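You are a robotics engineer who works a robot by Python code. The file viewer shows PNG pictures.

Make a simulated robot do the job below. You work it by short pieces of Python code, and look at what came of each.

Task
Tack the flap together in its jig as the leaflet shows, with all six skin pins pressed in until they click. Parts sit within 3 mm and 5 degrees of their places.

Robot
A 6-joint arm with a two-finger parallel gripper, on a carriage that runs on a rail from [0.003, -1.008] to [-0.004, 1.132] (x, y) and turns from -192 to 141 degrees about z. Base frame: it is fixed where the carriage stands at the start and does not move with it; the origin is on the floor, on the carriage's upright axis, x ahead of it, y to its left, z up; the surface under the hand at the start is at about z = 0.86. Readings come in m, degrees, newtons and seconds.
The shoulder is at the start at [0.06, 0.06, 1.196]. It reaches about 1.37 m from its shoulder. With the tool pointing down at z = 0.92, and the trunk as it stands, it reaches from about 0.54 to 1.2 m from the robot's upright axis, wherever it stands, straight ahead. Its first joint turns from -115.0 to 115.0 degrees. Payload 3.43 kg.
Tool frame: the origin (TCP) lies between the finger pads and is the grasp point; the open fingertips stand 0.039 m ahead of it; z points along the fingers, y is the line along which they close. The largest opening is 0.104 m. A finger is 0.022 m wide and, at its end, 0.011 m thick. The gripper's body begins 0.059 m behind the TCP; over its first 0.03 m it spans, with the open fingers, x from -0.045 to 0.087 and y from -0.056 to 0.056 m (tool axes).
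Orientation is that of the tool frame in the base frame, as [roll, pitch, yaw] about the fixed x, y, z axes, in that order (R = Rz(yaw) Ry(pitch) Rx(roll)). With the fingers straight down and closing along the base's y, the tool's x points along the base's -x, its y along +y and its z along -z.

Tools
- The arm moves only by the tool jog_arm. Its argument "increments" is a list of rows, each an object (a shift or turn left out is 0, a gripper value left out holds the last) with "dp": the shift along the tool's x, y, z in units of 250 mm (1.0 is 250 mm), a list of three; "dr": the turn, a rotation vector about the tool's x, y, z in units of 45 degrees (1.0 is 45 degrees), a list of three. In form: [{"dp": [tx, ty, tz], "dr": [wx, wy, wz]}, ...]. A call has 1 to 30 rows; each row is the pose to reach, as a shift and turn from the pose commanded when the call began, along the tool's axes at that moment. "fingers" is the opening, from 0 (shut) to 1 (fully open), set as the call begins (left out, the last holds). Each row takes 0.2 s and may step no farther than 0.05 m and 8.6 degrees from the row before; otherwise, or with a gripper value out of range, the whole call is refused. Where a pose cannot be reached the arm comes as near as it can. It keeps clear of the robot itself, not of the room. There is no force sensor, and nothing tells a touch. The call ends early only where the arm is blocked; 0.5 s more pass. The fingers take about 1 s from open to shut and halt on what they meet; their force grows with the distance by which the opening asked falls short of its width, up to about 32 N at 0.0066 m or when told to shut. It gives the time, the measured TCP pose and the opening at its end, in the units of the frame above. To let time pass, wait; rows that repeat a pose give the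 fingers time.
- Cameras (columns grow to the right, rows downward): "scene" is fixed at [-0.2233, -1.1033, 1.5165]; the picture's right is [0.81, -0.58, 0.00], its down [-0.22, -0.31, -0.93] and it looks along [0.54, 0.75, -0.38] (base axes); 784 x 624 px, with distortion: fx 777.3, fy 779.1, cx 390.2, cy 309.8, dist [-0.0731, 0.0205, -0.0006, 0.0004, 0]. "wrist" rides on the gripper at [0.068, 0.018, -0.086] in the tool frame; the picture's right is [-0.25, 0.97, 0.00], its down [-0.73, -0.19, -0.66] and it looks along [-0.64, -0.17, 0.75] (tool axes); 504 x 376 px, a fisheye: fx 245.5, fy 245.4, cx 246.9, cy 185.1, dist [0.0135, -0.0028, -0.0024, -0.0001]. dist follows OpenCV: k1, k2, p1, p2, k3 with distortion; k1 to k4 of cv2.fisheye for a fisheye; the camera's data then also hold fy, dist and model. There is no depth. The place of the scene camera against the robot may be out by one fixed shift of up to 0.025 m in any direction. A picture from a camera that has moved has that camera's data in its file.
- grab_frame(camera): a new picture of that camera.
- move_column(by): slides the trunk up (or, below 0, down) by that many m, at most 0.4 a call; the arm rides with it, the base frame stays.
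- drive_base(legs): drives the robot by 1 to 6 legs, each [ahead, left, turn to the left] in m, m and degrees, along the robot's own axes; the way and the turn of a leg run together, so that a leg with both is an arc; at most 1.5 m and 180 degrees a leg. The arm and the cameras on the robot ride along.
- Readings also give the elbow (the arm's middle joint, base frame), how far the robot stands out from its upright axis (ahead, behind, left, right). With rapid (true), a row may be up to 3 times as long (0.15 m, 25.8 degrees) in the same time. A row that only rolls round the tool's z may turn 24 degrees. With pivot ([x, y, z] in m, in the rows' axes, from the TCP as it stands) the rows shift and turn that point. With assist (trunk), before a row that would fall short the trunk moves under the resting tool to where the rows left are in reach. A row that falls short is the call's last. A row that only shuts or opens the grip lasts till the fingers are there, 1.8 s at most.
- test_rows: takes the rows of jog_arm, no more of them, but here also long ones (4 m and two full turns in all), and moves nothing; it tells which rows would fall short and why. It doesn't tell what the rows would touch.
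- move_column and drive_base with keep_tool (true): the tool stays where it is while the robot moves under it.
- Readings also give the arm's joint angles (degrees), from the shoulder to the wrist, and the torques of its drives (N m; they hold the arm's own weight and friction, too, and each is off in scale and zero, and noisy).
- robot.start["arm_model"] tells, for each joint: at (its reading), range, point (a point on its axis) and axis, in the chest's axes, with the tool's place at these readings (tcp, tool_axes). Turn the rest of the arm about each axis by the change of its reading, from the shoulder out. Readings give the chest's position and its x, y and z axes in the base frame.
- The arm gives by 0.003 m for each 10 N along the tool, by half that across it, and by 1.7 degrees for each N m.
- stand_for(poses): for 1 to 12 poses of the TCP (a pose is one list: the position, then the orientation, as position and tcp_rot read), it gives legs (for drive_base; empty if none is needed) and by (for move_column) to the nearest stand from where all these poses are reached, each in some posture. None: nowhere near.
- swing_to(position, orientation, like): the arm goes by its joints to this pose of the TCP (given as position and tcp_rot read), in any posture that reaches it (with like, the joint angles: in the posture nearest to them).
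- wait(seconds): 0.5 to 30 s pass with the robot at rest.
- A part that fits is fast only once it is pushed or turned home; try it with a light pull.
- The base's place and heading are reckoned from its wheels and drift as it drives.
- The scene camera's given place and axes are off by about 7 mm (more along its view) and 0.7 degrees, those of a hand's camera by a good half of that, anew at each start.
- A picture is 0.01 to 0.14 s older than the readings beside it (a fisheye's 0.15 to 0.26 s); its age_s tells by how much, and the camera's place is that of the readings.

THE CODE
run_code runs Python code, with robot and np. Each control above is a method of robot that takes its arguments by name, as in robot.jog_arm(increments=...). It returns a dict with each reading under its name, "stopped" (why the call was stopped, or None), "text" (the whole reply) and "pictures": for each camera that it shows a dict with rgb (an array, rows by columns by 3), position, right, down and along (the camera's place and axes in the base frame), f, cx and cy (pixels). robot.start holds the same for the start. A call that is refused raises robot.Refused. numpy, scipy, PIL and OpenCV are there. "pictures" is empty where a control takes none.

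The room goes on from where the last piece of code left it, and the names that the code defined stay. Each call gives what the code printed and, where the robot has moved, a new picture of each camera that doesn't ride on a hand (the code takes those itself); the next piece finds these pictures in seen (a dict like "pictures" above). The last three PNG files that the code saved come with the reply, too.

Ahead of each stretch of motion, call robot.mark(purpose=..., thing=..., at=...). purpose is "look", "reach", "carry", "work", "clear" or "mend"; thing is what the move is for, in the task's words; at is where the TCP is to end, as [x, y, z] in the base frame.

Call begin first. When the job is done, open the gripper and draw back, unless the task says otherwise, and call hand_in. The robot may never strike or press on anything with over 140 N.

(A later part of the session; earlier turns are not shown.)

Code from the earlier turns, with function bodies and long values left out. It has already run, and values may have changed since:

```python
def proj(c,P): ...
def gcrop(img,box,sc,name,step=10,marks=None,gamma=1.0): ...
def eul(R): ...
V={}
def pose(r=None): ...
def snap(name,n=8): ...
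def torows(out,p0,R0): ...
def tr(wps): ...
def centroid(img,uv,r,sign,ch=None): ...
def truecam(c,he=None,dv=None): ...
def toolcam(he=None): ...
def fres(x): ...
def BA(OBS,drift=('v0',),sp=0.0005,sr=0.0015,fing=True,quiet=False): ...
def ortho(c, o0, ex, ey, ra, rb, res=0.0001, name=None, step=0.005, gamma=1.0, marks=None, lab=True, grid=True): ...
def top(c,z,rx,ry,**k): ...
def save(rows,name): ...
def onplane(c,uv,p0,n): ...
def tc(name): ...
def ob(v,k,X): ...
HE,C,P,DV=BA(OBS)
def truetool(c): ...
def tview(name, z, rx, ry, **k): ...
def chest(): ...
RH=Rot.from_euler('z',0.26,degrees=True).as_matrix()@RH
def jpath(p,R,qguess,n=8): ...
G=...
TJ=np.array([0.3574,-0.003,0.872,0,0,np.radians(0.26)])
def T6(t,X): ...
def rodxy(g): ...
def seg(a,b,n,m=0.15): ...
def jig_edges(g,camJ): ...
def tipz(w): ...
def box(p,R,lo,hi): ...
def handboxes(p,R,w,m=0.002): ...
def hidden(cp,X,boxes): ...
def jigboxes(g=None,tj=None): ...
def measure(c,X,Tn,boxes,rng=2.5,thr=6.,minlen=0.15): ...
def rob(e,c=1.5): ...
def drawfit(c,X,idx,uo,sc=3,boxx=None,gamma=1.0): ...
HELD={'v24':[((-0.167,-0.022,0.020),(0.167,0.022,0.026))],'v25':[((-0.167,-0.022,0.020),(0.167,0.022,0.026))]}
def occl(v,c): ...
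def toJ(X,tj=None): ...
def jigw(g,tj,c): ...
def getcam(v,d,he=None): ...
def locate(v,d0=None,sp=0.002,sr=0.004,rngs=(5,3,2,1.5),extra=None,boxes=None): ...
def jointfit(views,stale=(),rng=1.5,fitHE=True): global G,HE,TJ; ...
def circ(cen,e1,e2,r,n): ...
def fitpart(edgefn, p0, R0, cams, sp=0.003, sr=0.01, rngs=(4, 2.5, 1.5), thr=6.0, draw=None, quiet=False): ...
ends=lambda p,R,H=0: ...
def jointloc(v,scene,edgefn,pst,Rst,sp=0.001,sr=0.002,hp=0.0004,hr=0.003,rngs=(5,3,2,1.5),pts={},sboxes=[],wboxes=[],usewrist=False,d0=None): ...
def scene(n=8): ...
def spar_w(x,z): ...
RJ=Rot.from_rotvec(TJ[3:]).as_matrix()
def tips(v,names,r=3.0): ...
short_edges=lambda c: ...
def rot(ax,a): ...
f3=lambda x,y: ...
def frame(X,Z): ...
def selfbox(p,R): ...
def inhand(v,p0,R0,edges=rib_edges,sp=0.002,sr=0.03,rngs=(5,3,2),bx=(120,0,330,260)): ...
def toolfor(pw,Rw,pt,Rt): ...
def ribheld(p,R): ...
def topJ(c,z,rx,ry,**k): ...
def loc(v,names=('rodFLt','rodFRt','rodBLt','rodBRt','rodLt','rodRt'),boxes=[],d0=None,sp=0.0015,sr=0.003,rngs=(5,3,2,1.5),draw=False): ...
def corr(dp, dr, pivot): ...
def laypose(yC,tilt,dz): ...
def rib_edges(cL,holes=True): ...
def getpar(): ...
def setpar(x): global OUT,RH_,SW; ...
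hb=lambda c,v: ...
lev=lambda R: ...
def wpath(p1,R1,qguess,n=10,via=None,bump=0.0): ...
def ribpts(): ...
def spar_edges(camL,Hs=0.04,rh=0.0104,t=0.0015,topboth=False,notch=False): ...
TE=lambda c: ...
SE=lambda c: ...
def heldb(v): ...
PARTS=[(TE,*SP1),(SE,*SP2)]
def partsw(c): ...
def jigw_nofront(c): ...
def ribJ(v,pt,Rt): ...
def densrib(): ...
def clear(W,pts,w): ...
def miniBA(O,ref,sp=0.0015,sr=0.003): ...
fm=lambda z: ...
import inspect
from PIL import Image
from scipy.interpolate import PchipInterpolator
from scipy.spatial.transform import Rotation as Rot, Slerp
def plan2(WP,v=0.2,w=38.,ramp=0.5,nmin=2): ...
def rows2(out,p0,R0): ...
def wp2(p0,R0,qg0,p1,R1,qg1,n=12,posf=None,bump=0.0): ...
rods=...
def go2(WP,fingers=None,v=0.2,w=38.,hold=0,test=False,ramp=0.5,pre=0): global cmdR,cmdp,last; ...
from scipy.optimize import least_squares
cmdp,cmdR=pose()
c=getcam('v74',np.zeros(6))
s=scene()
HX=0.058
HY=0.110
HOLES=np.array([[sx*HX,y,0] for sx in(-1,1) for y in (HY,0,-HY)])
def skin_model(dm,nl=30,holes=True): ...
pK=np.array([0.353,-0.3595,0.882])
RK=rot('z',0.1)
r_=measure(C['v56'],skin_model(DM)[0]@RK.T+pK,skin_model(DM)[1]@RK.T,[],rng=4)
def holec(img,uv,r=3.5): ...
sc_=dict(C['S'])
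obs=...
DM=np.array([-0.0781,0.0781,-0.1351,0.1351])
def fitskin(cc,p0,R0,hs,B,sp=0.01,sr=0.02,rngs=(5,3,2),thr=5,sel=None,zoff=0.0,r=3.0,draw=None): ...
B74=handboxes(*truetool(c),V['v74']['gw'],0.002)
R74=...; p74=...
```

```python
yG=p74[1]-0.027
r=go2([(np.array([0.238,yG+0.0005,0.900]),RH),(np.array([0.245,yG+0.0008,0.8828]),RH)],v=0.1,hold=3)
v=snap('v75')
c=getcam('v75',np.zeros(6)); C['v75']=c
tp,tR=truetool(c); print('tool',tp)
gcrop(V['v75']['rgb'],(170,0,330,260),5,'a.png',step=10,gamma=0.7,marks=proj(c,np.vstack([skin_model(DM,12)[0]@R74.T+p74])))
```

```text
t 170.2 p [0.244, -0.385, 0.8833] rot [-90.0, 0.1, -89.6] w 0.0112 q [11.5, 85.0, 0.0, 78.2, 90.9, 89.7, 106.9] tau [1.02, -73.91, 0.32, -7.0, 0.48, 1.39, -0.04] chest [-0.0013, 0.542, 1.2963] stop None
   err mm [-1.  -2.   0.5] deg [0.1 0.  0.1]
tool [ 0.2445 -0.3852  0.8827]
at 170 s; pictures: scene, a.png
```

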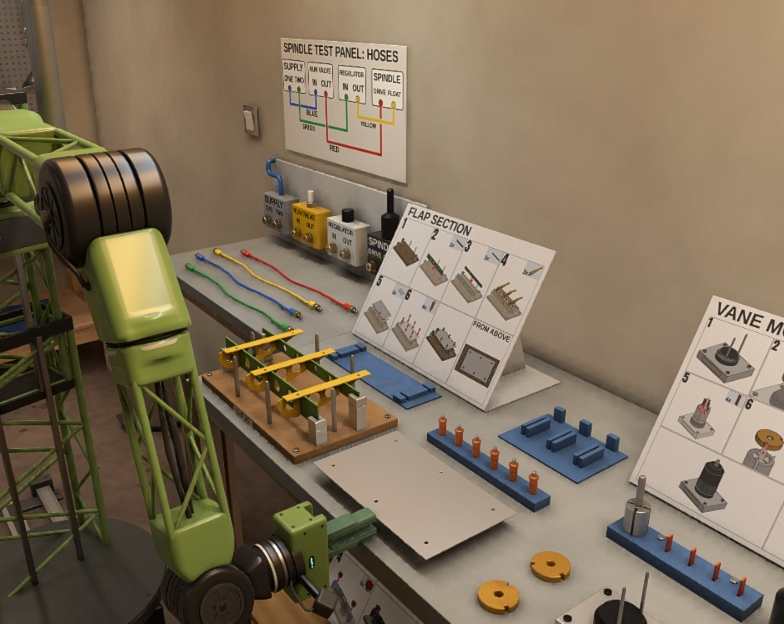

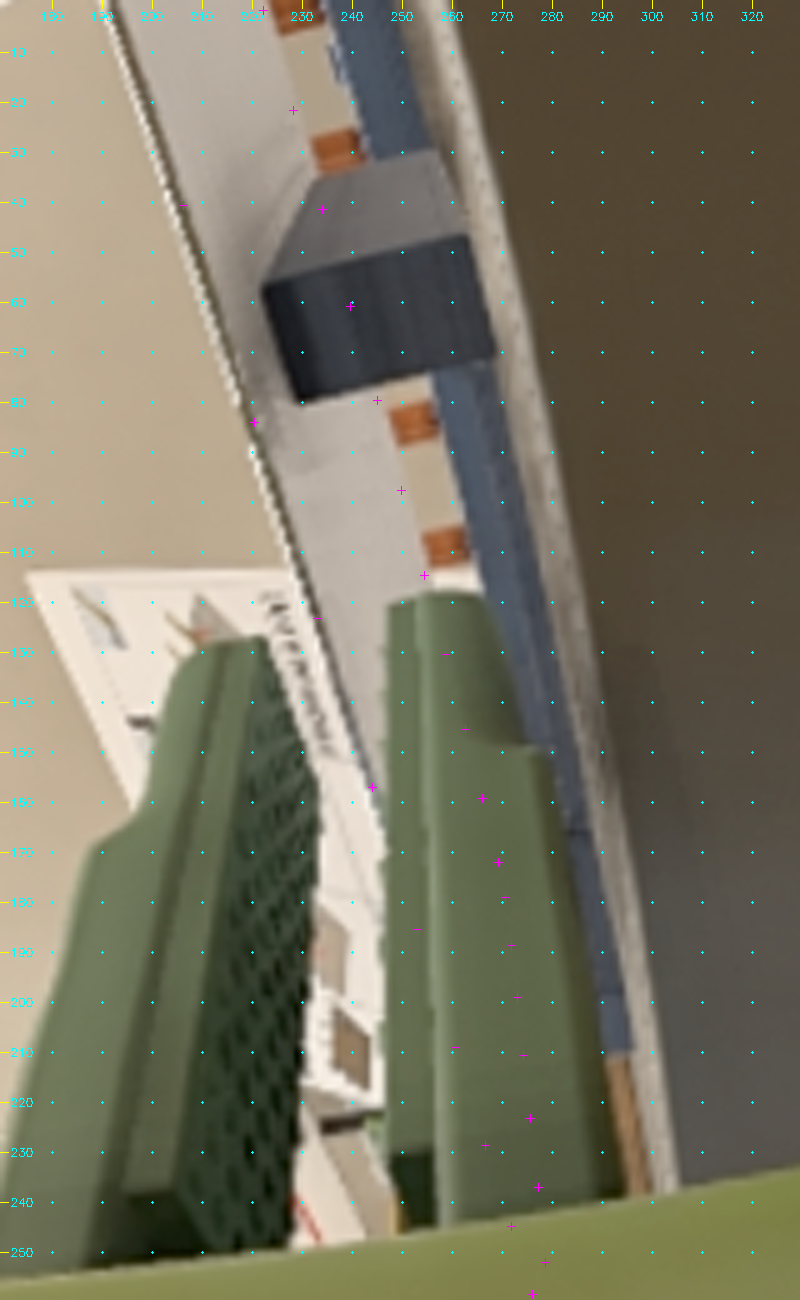

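```python
r=go2([(cmdp+[0.008,0,0.0024],RH),(cmdp+[0.032,0,0.0026],RH)],v=0.06,hold=2)
v=snap('v76')
c=getcam('v76',np.zeros(6)); C['v76']=c
tp,tR=truetool(c); print('tool',tp)
gcrop(V['v76']['rgb'],(150,0,330,260),5,'a.png',step=10,gamma=0.7,marks=proj(c,np.vstack([skin_model(DM,12)[0]@R74.T+p74])))
```

```text
t 171.9 p [0.2774, -0.386, 0.8864] rot [-90.0, 0.1, -89.6] w 0.0112 q [9.3, 84.7, 0.0, 78.3, 92.9, 89.1, 107.1] tau [0.58, -74.16, 1.11, -6.93, 0.46, 1.2, -0.06] chest [-0.0013, 0.5421, 1.2963] stop None
   err mm [ 0.4 -3.   1. ] deg [0.1 0.  0.1]
tool [ 0.2781 -0.3855  0.8863]
at 172 s; pictures: scene, a.png
```

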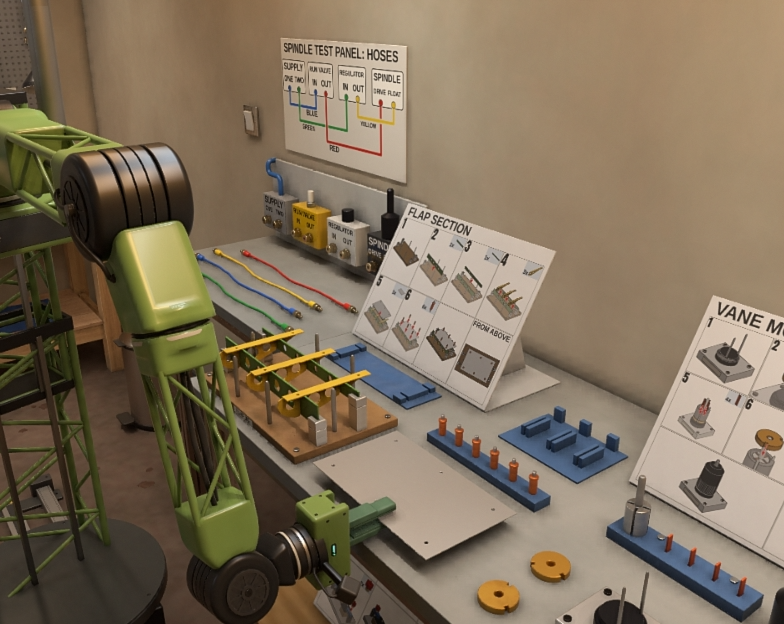

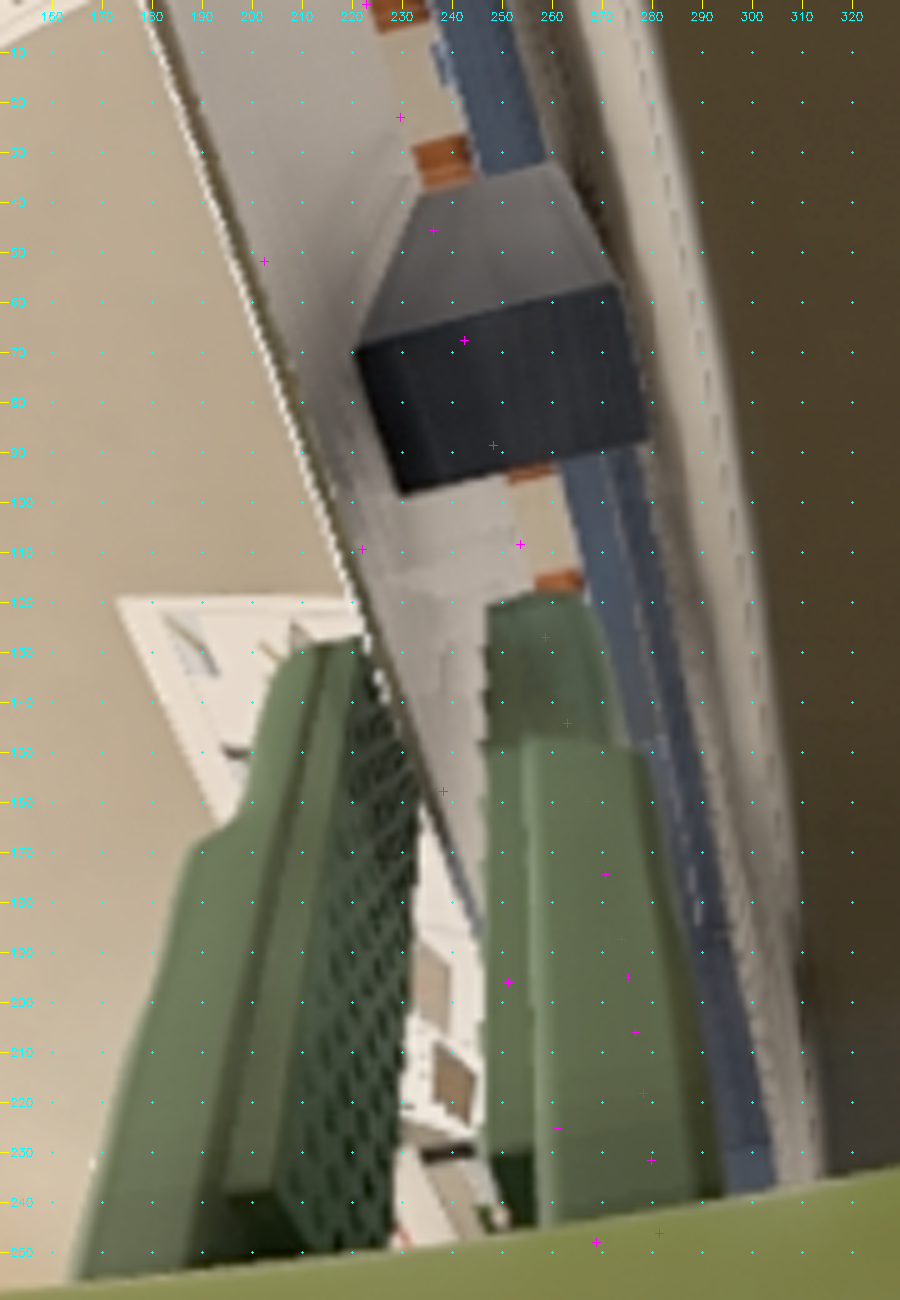

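```python
r=go2([(cmdp,cmdR)],fingers=0.0,hold=2)
v=snap('v77')
robot.mark(purpose="carry",thing="skin",at=[0.293,-0.038,0.945])
r=go2([(cmdp+[0,0,0.022],RH)],v=0.05,hold=3)
v=snap('v78')
c=getcam('v78',np.zeros(6)); C['v78']=c
Image.fromarray(V['v78']['rgb']).resize((1512,1128),Image.LANCZOS).save('a.png')
```

```text
t 173.3 p [0.2773, -0.386, 0.8863] rot [-90.1, 0.0, -89.6] w 0.0016 q [9.3, 84.7, 0.0, 78.3, 92.9, 89.0, 107.0] tau [0.72, -74.59, 0.7, -7.11, 0.39, 1.57, 0.01] chest [-0.0013, 0.542, 1.2963] stop None
   err mm [ 0.3 -3.   0.9] deg [-0.   0.1  0.1]
t 175.0 p [0.2766, -0.3847, 0.9077] rot [-90.1, 0.0, -89.7] w 0.0016 q [9.3, 82.9, 0.0, 80.0, 92.9, 88.9, 107.2] tau [0.52, -74.66, 0.39, -7.35, 0.56, 1.78, 0.02] chest [-0.0013, 0.542, 1.2963] stop None
   err mm [-0.4 -1.7  0.3] deg [-0.   0.1  0. ]
at 175 s; pictures: scene, a.png
```

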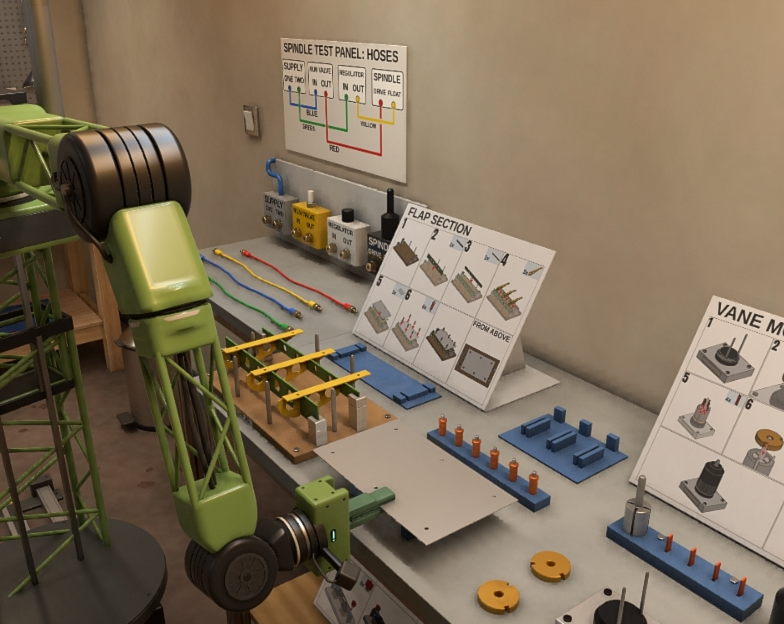

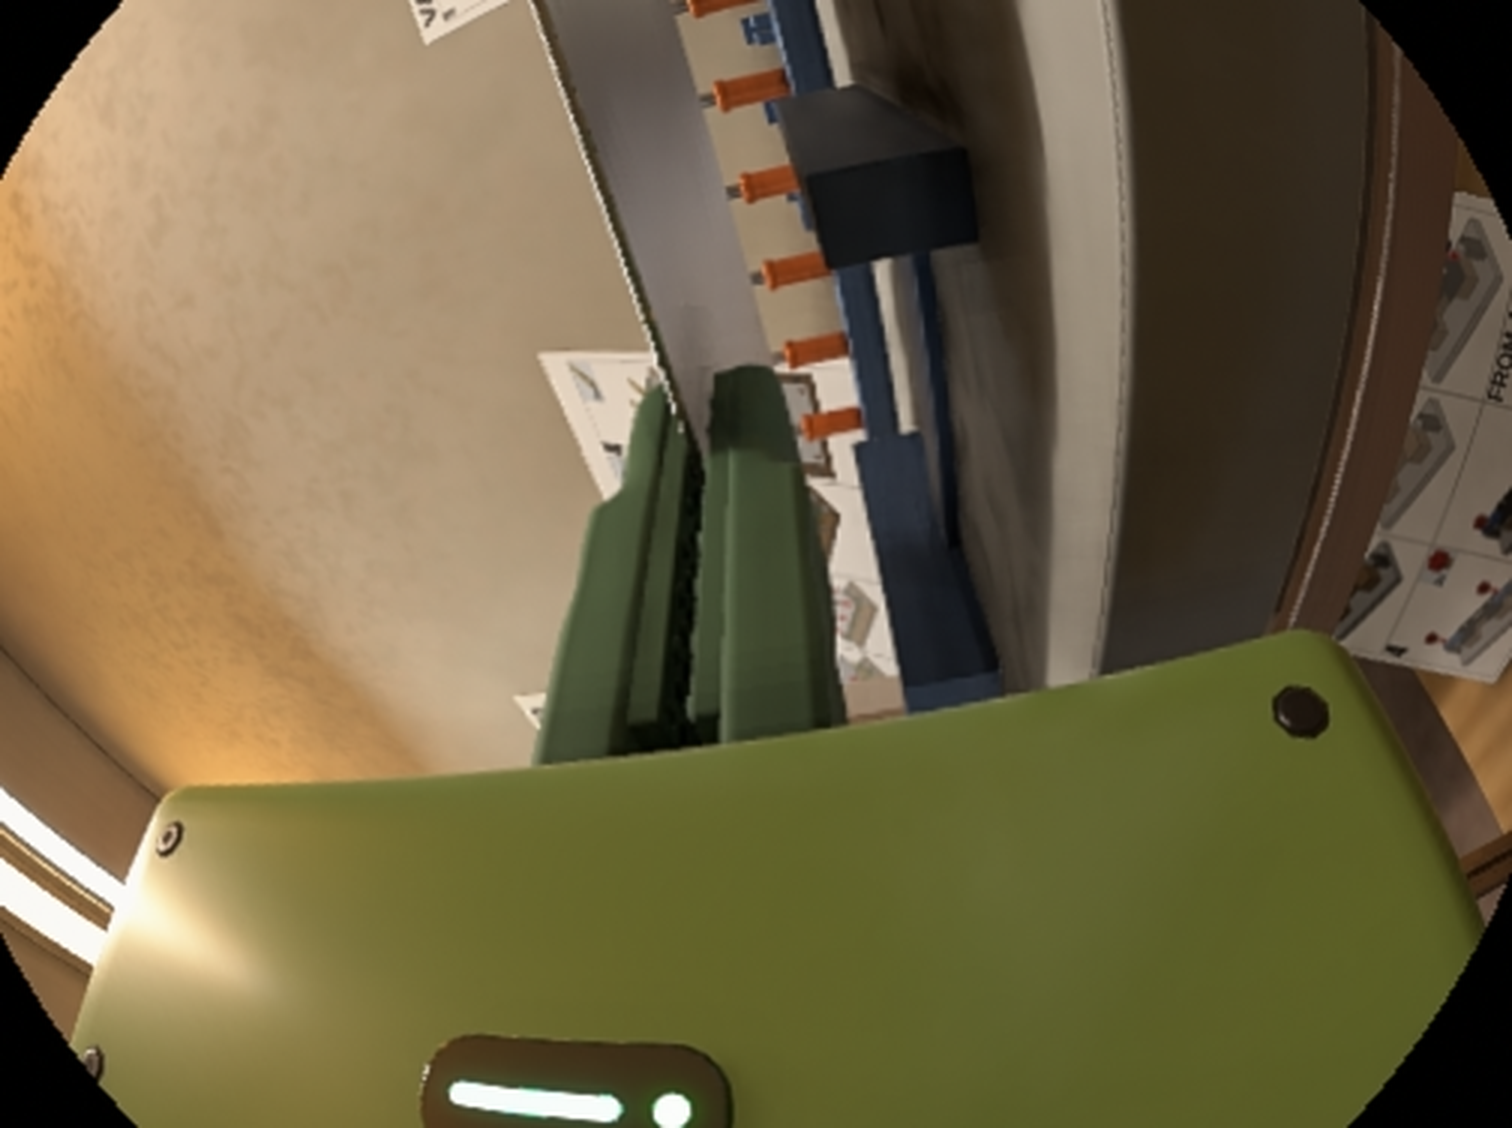

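```python
c77=getcam('v77',np.zeros(6)); tp77,tR77=truetool(c77)
ptS=tR77.T@(p74-tp77); ptS[1]=-0.0004; RtS=tR77.T@R74
print('in hand prior',ptS,eul(RtS))
def skin_inhand(v,pt,Rt,draw=None):
    cc=toolcam(); cc=dict(cc); cc['rgb']=V[v]['rgb']
    B=handboxes(np.zeros(3),np.eye(3),0.0016,0.002)
    # far edge (bottom arris) and the front edge (lower arris), in-plane place held by the prior
    y=np.linspace(-0.11,0.0,40)
    Xf=np.c_[np.full(40,-0.078),y,np.full(40,-0.0007)]; Xb=np.c_[np.full(40,0.078),np.linspace(-0.11,0.05,40),np.full(40,-0.0007)]
    Xt=Xf+[0,0,0.0014]
    X=np.vstack([Xt,Xb]); T=np.tile([0,1.,0],(80,1)); x=np.zeros(3)
    def PR(x): return pt+Rt@np.array([0,0,x[0]]),Rt@Rot.from_rotvec([x[1],x[2],0]).as_matrix()
    for rng in (6,3,2):
        p,R=PR(x); idx,uo,n=measure(cc,X@R.T+p,T@R.T,B,rng=rng,thr=5)
        o=least_squares(lambda x:((proj(cc,X[idx]@PR(x)[1].T+PR(x)[0])-uo)*n).sum(1)/0.4,x,loss='soft_l1',x_scale=1e-3); x=o.x
    print('n',len(idx),(idx<40).sum(),'dz',x[0]*1000,'roll,pitch',np.degrees(x[1:]),'res',(o.fun*0.4).round(1)[::4])
    return PR(x)
ptS2,RtS2=skin_inhand('v78',ptS,RtS)
s1_=dict(C['S']); s1_['rgb']=s['rgb']; s2_=dict(C['S']); s2_['rgb']=scene()['rgb']
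pa,Ra=fitskin(s1_,np.array([0.3502,-0.3638,0.8875]),rot('y',-0.43),obs['S'][1],[])
hs={i:tuple(proj(s2_,HOLES[[i]]@Ra.T+pa+[0,0.001,0.0215])[0]) for i in (0,2,3,4,5)}
print(hs)
pb,Rb=fitskin(s2_,pa+[0,0.001,0.0215],Ra,{i:hs[i] for i in (0,2,4,5)},handboxes(*pose(),0.002,0.01),sp=0.003,draw='a.png')
```

```text
in hand prior [-0.0288 -0.0004  0.0756] [-164.2625  -89.9497 -105.734 ]
n 48 21 dz -0.7071249517557561 roll,pitch [-0.202   0.4317] res [-0.1 -0.1  0.1  0.  -0.9 -0.3 -0.1  0.   0.2  0.  -0.1  0. ]
n 190 p [ 0.3479 -0.3665  0.8896] eul [-0.   -0.55  0.08] sd [0.79 0.99 0.88] [0.07 0.09 0.06] res 0.31 holes [-0.3  0.2 -0.2  0.3 -0.2  0.5  0.  -0.  -0.   0.4  0.3  0.2]
{0: (np.float64(331.72960838897586), np.float64(452.446164440689)), 2: (np.float64(425.3604539532263), np.float64(528.4620285118708)), 3: (np.float64(395.3195678561518), np.float64(428.116329997646)), 4: (np.float64(440.75902239646456), np.float64(459.4839151831767)), 5: (np.float64(493.21381346747444), np.float64(495.5837456177212))}
n 173 p [ 0.3483 -0.3664  0.9111] eul [-0.01 -0.2   0.09] sd [0.7  0.89 0.76] [0.06 0.08 0.07] res 0.3 holes [-0.1  0.4 -0.1  0.4 -0.2  0.3  0.1  0. ]
at 175 s; pictures: none, as the robot has not moved
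```

```python
pwS=T6(TJ,np.array([[0.0106,-0.008,0.0960]]))[0]
pT,RT=toolfor(pwS,RJ,ptS2,RtS2)
print(pT,eul(RT),np.degrees(Rot.from_matrix(RT@RH.T).as_rotvec()))
from scipy.interpolate import CubicSpline
K=np.array([cmdp,[0.278,-0.378,0.945],[0.281,-0.345,0.978],[0.286,-0.22,0.988],[0.291,-0.08,0.984],pT])
sk=np.r_[0,np.cumsum(np.linalg.norm(np.diff(K,axis=0),axis=1))]; pc=PchipInterpolator(sk,K)
sl=Slerp([0,1],Rot.from_matrix(np.array([cmdR,RT])))
W4=[(pc(t*sk[-1]),sl(t).as_matrix()) for t in np.arange(1,25)/24]
r=go2(W4,v=0.14,ramp=0.7,hold=3)
v=snap('v79')
Image.fromarray(V['v79']['rgb']).resize((1512,1128),Image.LANCZOS).save('a.png')
```

```text
[ 0.2923 -0.04    0.9679] [-89.4692   0.2138 -89.7525] [ 0.2161 -0.5299 -0.0135]
t 179.3 p [0.2927, -0.0423, 0.9681] rot [-89.3, 0.0, -90.1] w 0.0016 q [5.5, 77.4, 0.0, 127.9, 96.2, 93.7, 64.9] tau [0.79, -62.64, 0.59, 4.72, -0.74, 1.62, 0.04] chest [-0.0013, 0.5421, 1.2963] stop None
   err mm [ 0.4 -2.3  0.2] deg [-0.2 -0.2 -0.3]
at 179 s; pictures: scene, a.png
```

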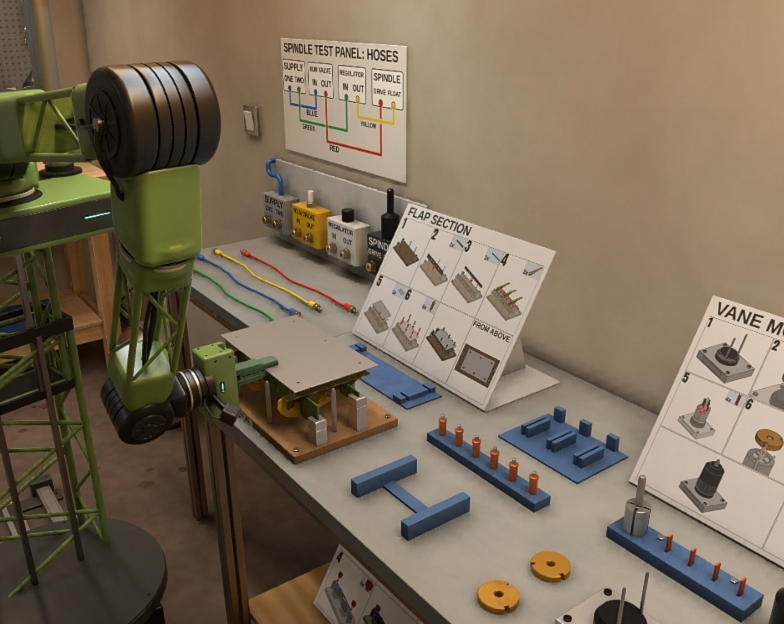

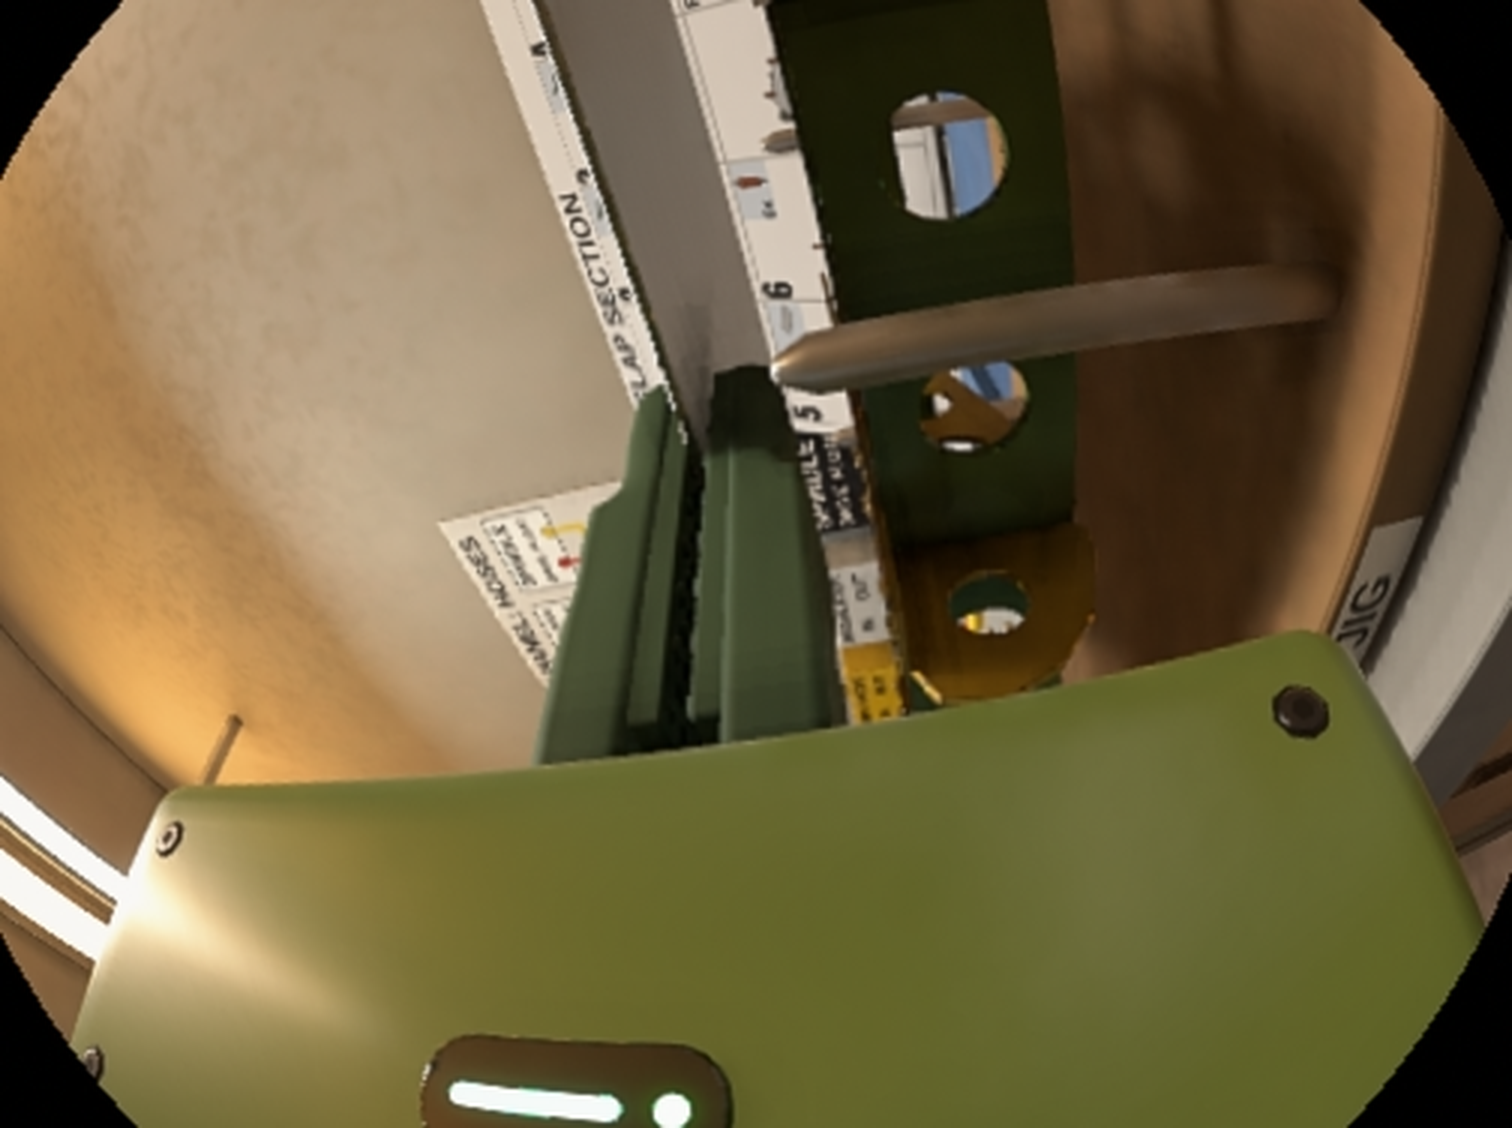

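```python
RIBP=[(T6(TJ,np.array([[-0.0002,y,0.0720]]))[0],RJ) for y in (0.1103,0.0003,-0.1097)]
RB=[]
for p_,R_ in RIBP:
    RB+= [(p_,R_,np.array([-0.062,-0.016,-0.0022]),np.array([0.089,0.001,0.0])),(p_,R_,np.array([-0.066,-0.001,-0.030]),np.array([0.03,0.001,0.0]))]
HELD['v79']=[(np.array([-0.17,-0.002,-0.003]),np.array([0.11,0.002,0.155]))]
d=loc('v79',boxes=RB,d0=np.zeros(6),sp=0.004,sr=0.01,rngs=(7,4,2.5,1.5),draw=True)
tp,tR=truetool(C['v79'])
print('true-reading',(tp-V['v79']['tp'])*1000)
def skinJ(tp,tR,pt=None,Rt=None):
    pt=ptS2 if pt is None else pt; Rt=RtS2 if Rt is None else Rt
    p=tp+tR@pt; R=tR@Rt
    print('skin centre J',(toJ(p)*1000).round(1),'rot',eul(RJ.T@R).round(2))
    return p,R
skinJ(tp,tR)
from PIL import ImageDraw
def overlay(v,Xs,name,sc=3,box=None,gamma=0.6):
    cc=C[v] if isinstance(v,str) else v
    a=(255*(cc['rgb']/255.)**gamma).astype(np.uint8)
    im=Image.fromarray(a).resize((a.shape[1]*sc,a.shape[0]*sc),Image.LANCZOS); D=ImageDraw.Draw(im)
    for X,col in Xs:
        for u in proj(cc,X): 
            x,y=(u+0.5)*sc; D.ellipse([x-1,y-1,x+1,y+1],fill=col)
    if box: im=im.crop([b*sc for b in box])
    im.save(name)
def parts_pts(cc):
    o=[]
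    for fn,p_,R_ in PARTS: o.append(fn(R_.T@(cc['position']-p_))[0]@R_.T+p_)
    return np.vstack(o)
cc=C['v79']
overlay('v79',[(parts_pts(cc),(255,0,0)),(rib_edges(RJ.T@(cc['position']-RIBP[1][0]))[0]@RJ.T+RIBP[1][0],(0,255,255)),(rods,(255,0,255))],'a.png',5,(200,0,504,260))
```

```text
v79 n 105 inl 88 tips 0 d [ 0.2   0.85 -6.39] [ 0.05 -1.22 -0.7 ] sd [0.18 0.26 0.12] [0.05 0.05 0.16]
true-reading [ 1.4562 -0.1026 -4.115 ]
skin centre J [ 12.8 -11.5  93.7] rot [-0.16 -1.32 -0.81]
at 179 s; pictures: a.png
```

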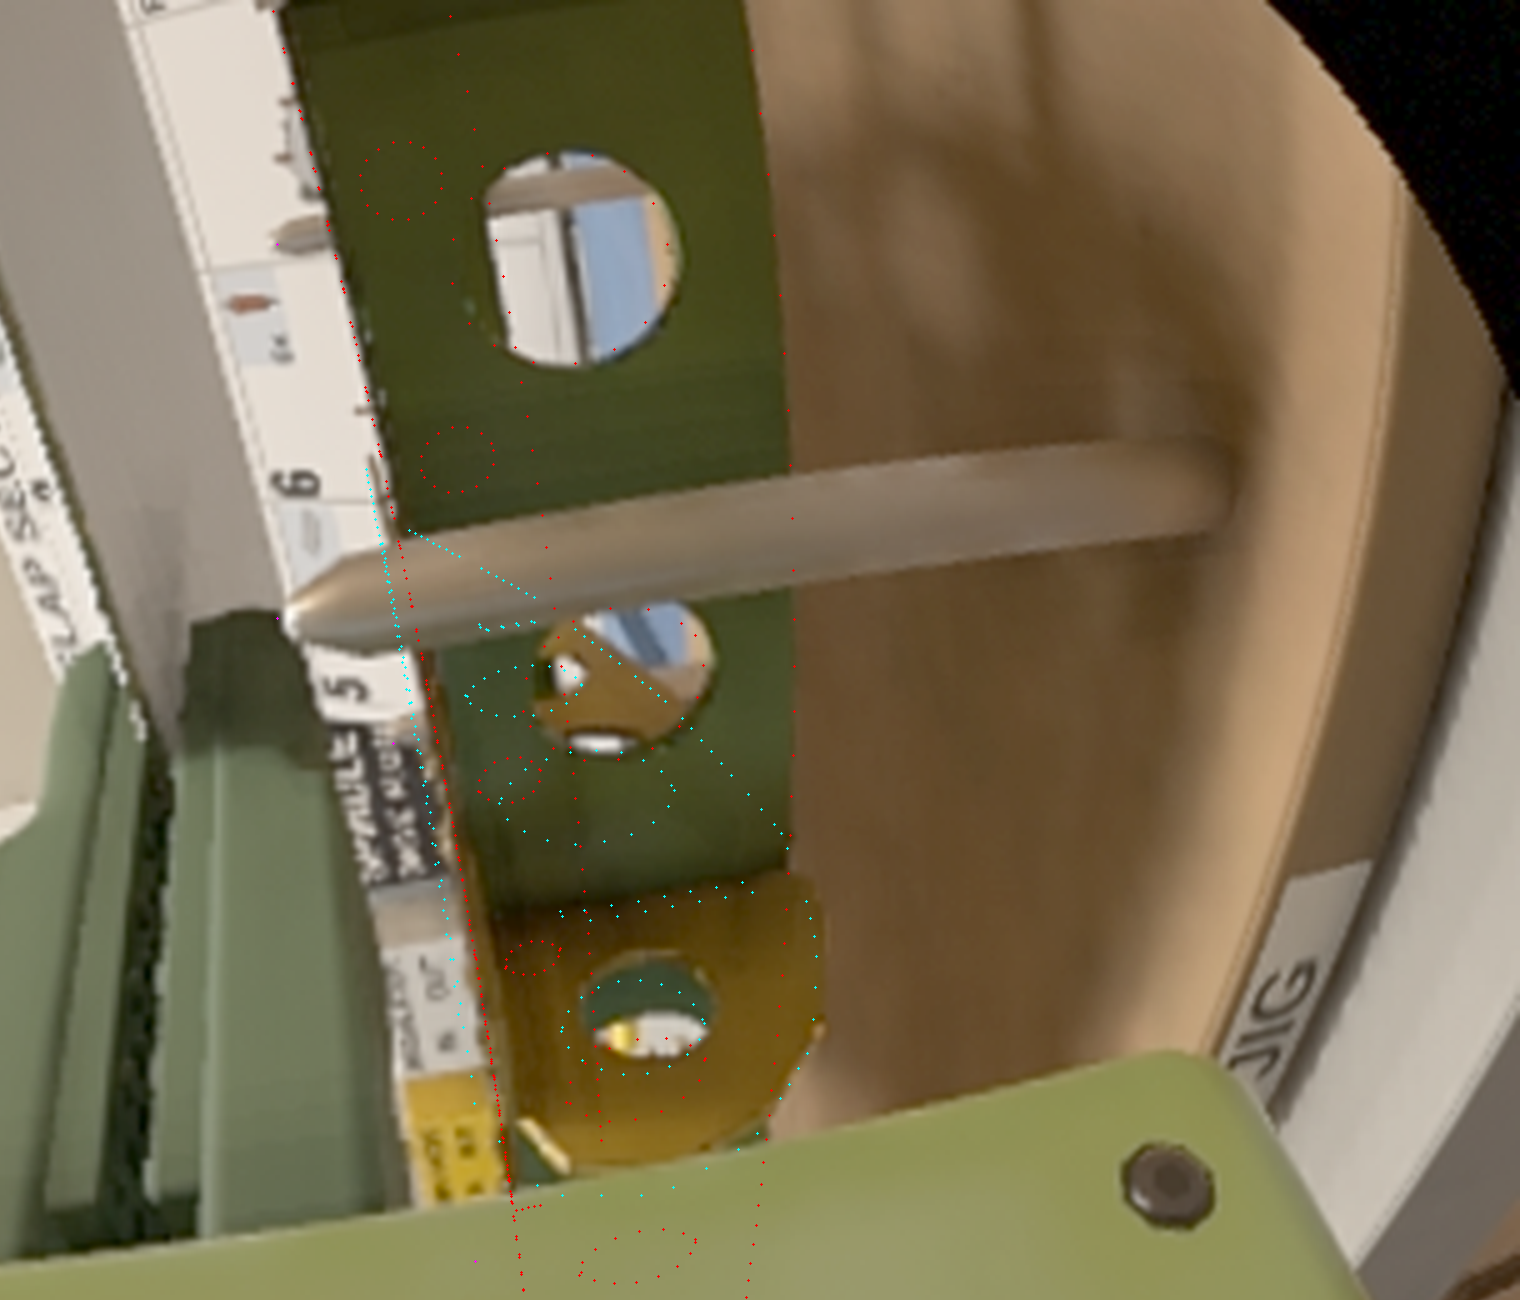

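```python
cc=C['v79']
fn,p_,R_=PARTS[0]
X,T=fn(R_.T@(cc['position']-p_)); XJ=toJ(X@R_.T+p_)*1000
print(XJ[(XJ[:,1]>-100)&(XJ[:,1]<-15)].round(1).tolist())
X,T=rib_edges(RJ.T@(cc['position']-RIBP[1][0])); print((X[X[:,0]<-0.036]*1000).round(1).tolist())
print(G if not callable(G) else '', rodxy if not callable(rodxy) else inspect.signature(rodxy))
gcrop(V['v79']['rgb'],(280,160,380,250),12,'a.png',step=10,gamma=0.45)
```

```text
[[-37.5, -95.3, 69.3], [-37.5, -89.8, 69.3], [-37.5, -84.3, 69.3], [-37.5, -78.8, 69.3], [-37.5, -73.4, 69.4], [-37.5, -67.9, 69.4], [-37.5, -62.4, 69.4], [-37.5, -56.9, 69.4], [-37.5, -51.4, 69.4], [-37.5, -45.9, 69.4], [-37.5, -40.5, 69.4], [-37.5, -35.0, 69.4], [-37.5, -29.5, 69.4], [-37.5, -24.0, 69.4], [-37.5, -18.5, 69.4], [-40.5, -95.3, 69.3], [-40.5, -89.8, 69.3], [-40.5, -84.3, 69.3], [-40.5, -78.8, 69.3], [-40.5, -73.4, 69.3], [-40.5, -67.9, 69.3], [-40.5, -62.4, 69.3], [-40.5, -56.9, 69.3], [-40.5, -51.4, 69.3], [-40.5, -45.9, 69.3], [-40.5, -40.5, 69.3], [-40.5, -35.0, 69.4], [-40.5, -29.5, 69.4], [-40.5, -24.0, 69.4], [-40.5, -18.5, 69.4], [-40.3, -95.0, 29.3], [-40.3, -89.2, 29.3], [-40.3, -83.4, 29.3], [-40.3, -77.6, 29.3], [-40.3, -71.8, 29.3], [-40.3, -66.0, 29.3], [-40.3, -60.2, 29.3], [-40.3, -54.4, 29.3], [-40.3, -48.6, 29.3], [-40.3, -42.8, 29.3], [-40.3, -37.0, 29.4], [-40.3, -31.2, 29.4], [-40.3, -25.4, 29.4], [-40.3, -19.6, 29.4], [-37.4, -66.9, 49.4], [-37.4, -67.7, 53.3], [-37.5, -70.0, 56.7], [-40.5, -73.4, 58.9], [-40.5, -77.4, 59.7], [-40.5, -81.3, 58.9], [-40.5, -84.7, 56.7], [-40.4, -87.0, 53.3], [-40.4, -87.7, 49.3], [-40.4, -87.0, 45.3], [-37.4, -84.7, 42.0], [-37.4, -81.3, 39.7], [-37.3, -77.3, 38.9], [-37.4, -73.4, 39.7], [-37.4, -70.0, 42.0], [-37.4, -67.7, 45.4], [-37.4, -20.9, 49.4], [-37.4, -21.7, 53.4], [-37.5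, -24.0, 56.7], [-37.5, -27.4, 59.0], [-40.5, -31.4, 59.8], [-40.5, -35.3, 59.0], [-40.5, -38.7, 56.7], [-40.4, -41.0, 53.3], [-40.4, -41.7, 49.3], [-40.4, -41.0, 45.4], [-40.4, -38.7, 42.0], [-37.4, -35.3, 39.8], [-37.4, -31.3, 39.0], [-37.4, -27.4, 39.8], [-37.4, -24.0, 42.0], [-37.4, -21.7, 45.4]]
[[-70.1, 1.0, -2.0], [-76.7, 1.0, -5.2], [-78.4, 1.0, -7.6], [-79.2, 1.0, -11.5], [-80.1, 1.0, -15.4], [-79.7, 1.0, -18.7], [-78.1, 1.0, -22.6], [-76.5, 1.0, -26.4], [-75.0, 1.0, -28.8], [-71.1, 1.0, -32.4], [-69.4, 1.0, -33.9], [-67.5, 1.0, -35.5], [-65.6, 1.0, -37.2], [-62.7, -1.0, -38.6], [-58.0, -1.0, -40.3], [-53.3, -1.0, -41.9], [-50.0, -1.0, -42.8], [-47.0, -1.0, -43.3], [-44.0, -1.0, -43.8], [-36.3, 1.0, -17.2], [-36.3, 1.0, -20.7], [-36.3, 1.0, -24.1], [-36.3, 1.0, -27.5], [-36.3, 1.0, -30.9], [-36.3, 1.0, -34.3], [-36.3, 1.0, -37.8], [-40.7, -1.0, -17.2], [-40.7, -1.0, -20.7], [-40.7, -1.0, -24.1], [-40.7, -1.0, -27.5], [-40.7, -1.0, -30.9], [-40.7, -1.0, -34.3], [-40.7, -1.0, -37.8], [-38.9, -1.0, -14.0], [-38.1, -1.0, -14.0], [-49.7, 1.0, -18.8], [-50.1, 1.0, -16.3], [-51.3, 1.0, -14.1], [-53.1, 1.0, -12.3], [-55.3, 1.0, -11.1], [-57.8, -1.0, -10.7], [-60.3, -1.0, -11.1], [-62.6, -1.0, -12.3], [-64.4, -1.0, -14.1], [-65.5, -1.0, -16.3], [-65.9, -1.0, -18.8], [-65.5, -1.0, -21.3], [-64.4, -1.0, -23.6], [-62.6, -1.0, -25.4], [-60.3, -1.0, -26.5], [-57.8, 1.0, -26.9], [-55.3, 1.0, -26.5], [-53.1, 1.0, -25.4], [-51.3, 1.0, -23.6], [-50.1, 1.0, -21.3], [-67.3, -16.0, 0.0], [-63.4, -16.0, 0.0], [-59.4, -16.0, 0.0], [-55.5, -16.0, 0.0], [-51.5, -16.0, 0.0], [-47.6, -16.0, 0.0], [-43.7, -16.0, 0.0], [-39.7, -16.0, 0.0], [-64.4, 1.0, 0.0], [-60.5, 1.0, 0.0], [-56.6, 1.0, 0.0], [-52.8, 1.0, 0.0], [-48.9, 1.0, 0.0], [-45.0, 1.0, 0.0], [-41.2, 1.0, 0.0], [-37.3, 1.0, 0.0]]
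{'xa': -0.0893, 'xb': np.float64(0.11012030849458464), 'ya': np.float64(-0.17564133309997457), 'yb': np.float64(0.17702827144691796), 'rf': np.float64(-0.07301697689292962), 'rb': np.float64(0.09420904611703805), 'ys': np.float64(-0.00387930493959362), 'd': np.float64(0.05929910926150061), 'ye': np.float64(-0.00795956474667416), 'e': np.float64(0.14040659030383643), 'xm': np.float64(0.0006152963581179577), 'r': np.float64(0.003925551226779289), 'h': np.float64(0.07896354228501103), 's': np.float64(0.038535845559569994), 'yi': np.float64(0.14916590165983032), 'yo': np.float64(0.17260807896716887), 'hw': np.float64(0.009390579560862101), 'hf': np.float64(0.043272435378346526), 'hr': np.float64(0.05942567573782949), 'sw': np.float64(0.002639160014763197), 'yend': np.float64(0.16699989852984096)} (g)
at 179 s; pictures: a.png
```

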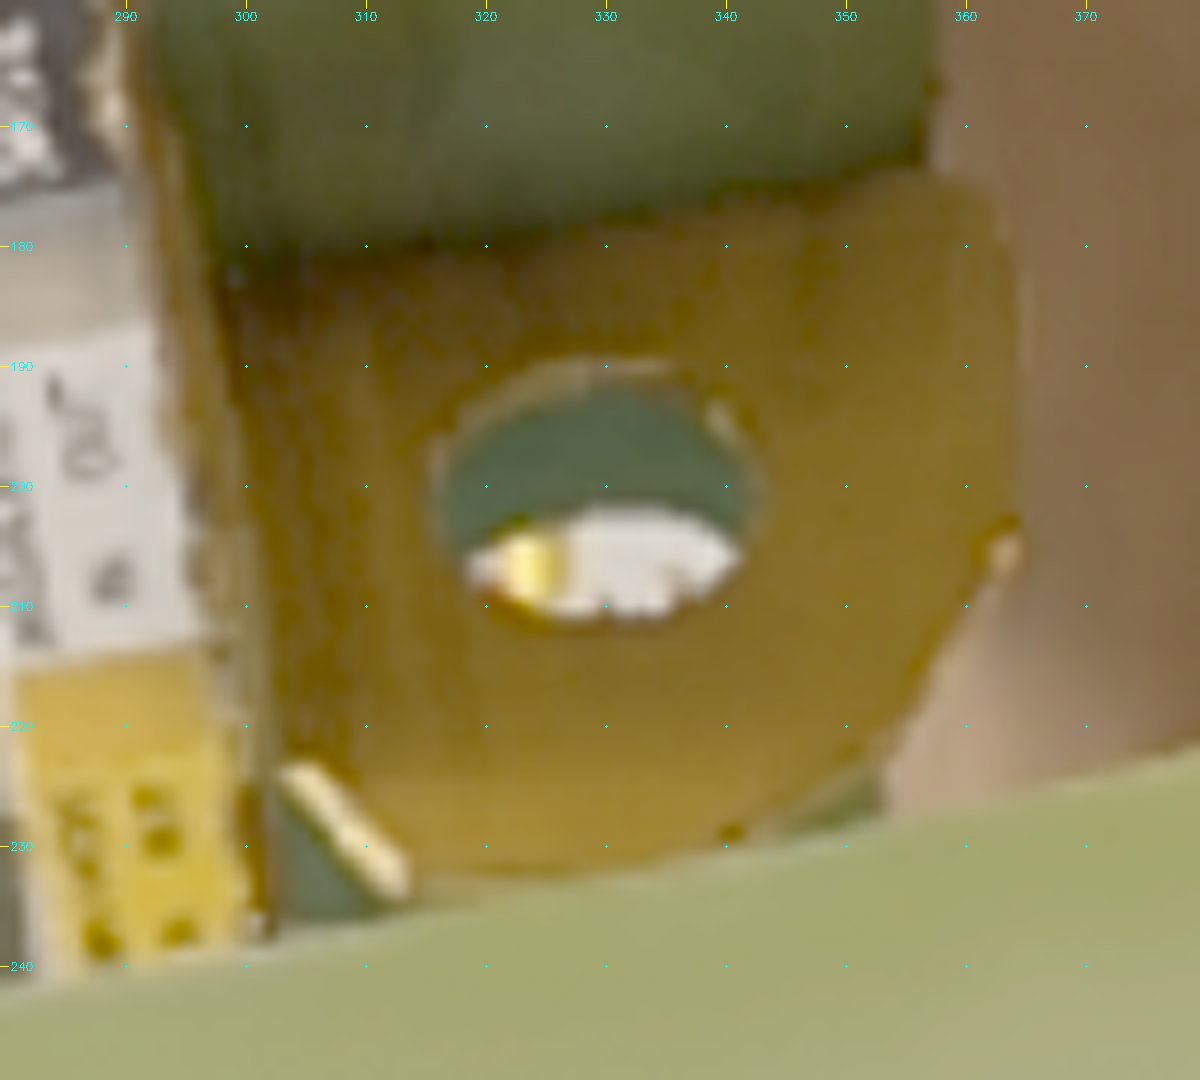

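```python
def W_(X): return T6(TJ,np.atleast_2d(np.array(X,float)))
def rodsil(cJ,x,y,z0,z1,n,r=0.00393):
    d=np.array([x-cJ[0],y-cJ[1]]); D=np.linalg.norm(d); d/=D; nrm=np.array([-d[1],d[0]]); s=r/D; cz=np.sqrt(1-s*s)
    X=[];z=np.linspace(z0,z1,n)
    for sg in (1,-1):
        q=np.array([x,y])+r*(sg*nrm*cz-d*s); X.append(np.c_[np.full(n,q[0]),np.full(n,q[1]),z])
    return np.vstack(X),np.tile([0,0,1.],(2*n,1))
def locH(v,d0,tipuv,use=('rod','rrod','spar','rib','base'),rngs=(5,3,2,1.5),draw=None,extra=[]):
    x=np.r_[d0,np.zeros(7)]
    B=heldb(v) if v in C else []
    for rng in rngs:
        cc=getcam(v,x[:6]); C[v]=cc; B=heldb(v); cJ=toJ(cc['position'][None])[0]
        S={}
        X,T=rodsil(cJ,G['rf'],-0.0632,0.008,0.066,20); S['rod']=(W_(X),T@RJ.T)
        X,T=rodsil(cJ,G['rb'],-0.0632,0.012,0.034,6); S['rrod']=(W_(X),T@RJ.T)
        fn,p_,R_=PARTS[0]; X,T=fn(R_.T@(cc['position']-p_)); Xw=X@R_.T+p_; XJ=toJ(Xw)
        m=(XJ[:,1]>-0.1)&(XJ[:,1]<-0.004)&(XJ[:,2]<0.065); S['spar']=(Xw[m],T[m]@R_.T)
        X,T=rib_edges(RJ.T@(cc['position']-RIBP[1][0])); m=(X[:,0]<-0.043)&(X[:,2]<-0.004); S['rib']=(X[m]@RJ.T+RIBP[1][0],T[m]@RJ.T)
        X,T=seg(np.array([G['xa'],-0.1,0]),np.array([G['xa'],-0.02,0]),20,0.0); S['base']=(W_(X),T@RJ.T)
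        M={}
        for k in use:
            X,T=S[k]; X=X+offs(k,x)
            idx,uo,n=measure(cc,X,T,B+(extra if k!='rod' else []),rng=rng,thr=2.5); M[k]=(S[k][0][idx],uo,n)
        def f(x):
            c2=getcam(v,x[:6]); e=[((proj(c2,X+offs(k,x))-uo)*n).sum(1)/0.4 for k,(X,uo,n) in M.items() if len(X)]
            e+=[(proj(c2,W_(Xj))[0]-uv)/0.5 for Xj,uv in tipuv]
            return np.r_[np.concatenate(e),x[:3]/0.005,x[3:6]/0.015,x[6:9]/0.0006,x[9:12]/0.001,x[12]/0.001]
        o=least_squares(f,x,loss='soft_l1',x_scale=1e-3); x=o.x
    sd=np.sqrt(np.diag(np.linalg.inv(o.jac.T@o.jac))); C[v]=getcam(v,x[:6]); DV[v]=x[:6]
    i=0;rep={}
    for k,(X,uo,n) in M.items(): rep[k]=(len(X),round(float(np.median(np.abs(o.fun[i:i+len(X)]))*0.4),2) if len(X) else 0); i+=len(X)
    print(v,rep,'tips',(o.fun[i:i+2*len(tipuv)]*0.5).round(1)); print(' d',(x[:3]*1000).round(2),np.degrees(x[3:6]).round(2),'sd',(sd[:3]*1000).round(2),np.degrees(sd[3:6]).round(2),'offs',(x[6:]*1000).round(1))
    if draw: overlay(v,[(S[k][0]+offs(k,x),(255,0,0)) for k in use]+[(W_([t[0] for t in tipuv]),(255,0,255))],draw,5,(200,0,504,260))
    return x
def offs(k,x): return {'spar':x[6:9],'rib':x[9:12],'base':np.array([x[12],0,0])}.get(k,np.zeros(3))
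tips79=[((G['rf'],-0.0632,G['h']),(256.1,123.5)),((G['rb'],-0.0632,G['h']),(254.1,47.5))]
rodbox=[(W_([G['rf'],-0.0632,0])[0],RJ,np.array([-0.005,-0.005,0]),np.array([0.005,0.005,0.08]))]
for use in [('rod','rrod','spar','rib','base'),('rod','rrod','base','spar')]:
    x=locH('v79',DV['v79'],tips79,use=use,draw='a.png' if 'rib' in use else None,extra=rodbox,rngs=(6,4,3,2,1.5))
    tp,tR=truetool(C['v79']); skinJ(tp,tR)
s2_=dict(C['S']); s2_['rgb']=scene()['rgb']
p0=W_([0.012,-0.010,0.095])[0]
hs={i:tuple(proj(s2_,HOLES[[i]]@RJ.T+p0)[0]) for i in range(6)}; print(hs)
gcrop(s2_['rgb'],(200,300,400,470),7,'b.png',step=10,marks=np.array(list(hs.values())))
```

```text
v79 {'rod': (38, 0.12), 'rrod': (11, 0.15), 'spar': (35, 0.22), 'rib': (33, 0.36), 'base': (17, 0.08)} tips [0.4 0.2 0.  0.5]
 d [-0.83 -0.65 -5.8 ] [ 0.28 -0.89 -0.26] sd [0.41 0.28 0.43] [0.08 0.16 0.07] offs [ 0.9  0.1 -0.9  1.5  0.6 -1.9 -0.6]
skin centre J [ 11.2 -11.8  93.7] rot [ 0.07 -0.98 -0.37]
v79 {'rod': (39, 0.12), 'rrod': (11, 0.14), 'base': (17, 0.05), 'spar': (35, 0.23)} tips [ 0.3  0.2 -0.1  0.5]
 d [-0.59 -0.48 -5.75] [ 0.27 -0.86 -0.29] sd [0.42 0.29 0.41] [0.08 0.16 0.07] offs [ 1.2  0.2 -0.9  0.   0.   0.  -0.4]
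skin centre J [ 11.5 -11.7  93.7] rot [ 0.06 -0.95 -0.41]
{0: (np.float64(236.24626255226687), np.float64(335.5619369790041)), 1: (np.float64(265.07513030121555), np.float64(356.6482686990013)), 2: (np.float64(297.8638397118925), np.float64(380.5763655039624)), 3: (np.float64(292.564587714041), np.float64(320.82831623075003)), 4: (np.float64(323.5576297897003), np.float64(340.0631493797482)), 5: (np.float64(358.5575211601584), np.float64(361.75365458616375))}
at 179 s; pictures: a.png, b.png
```

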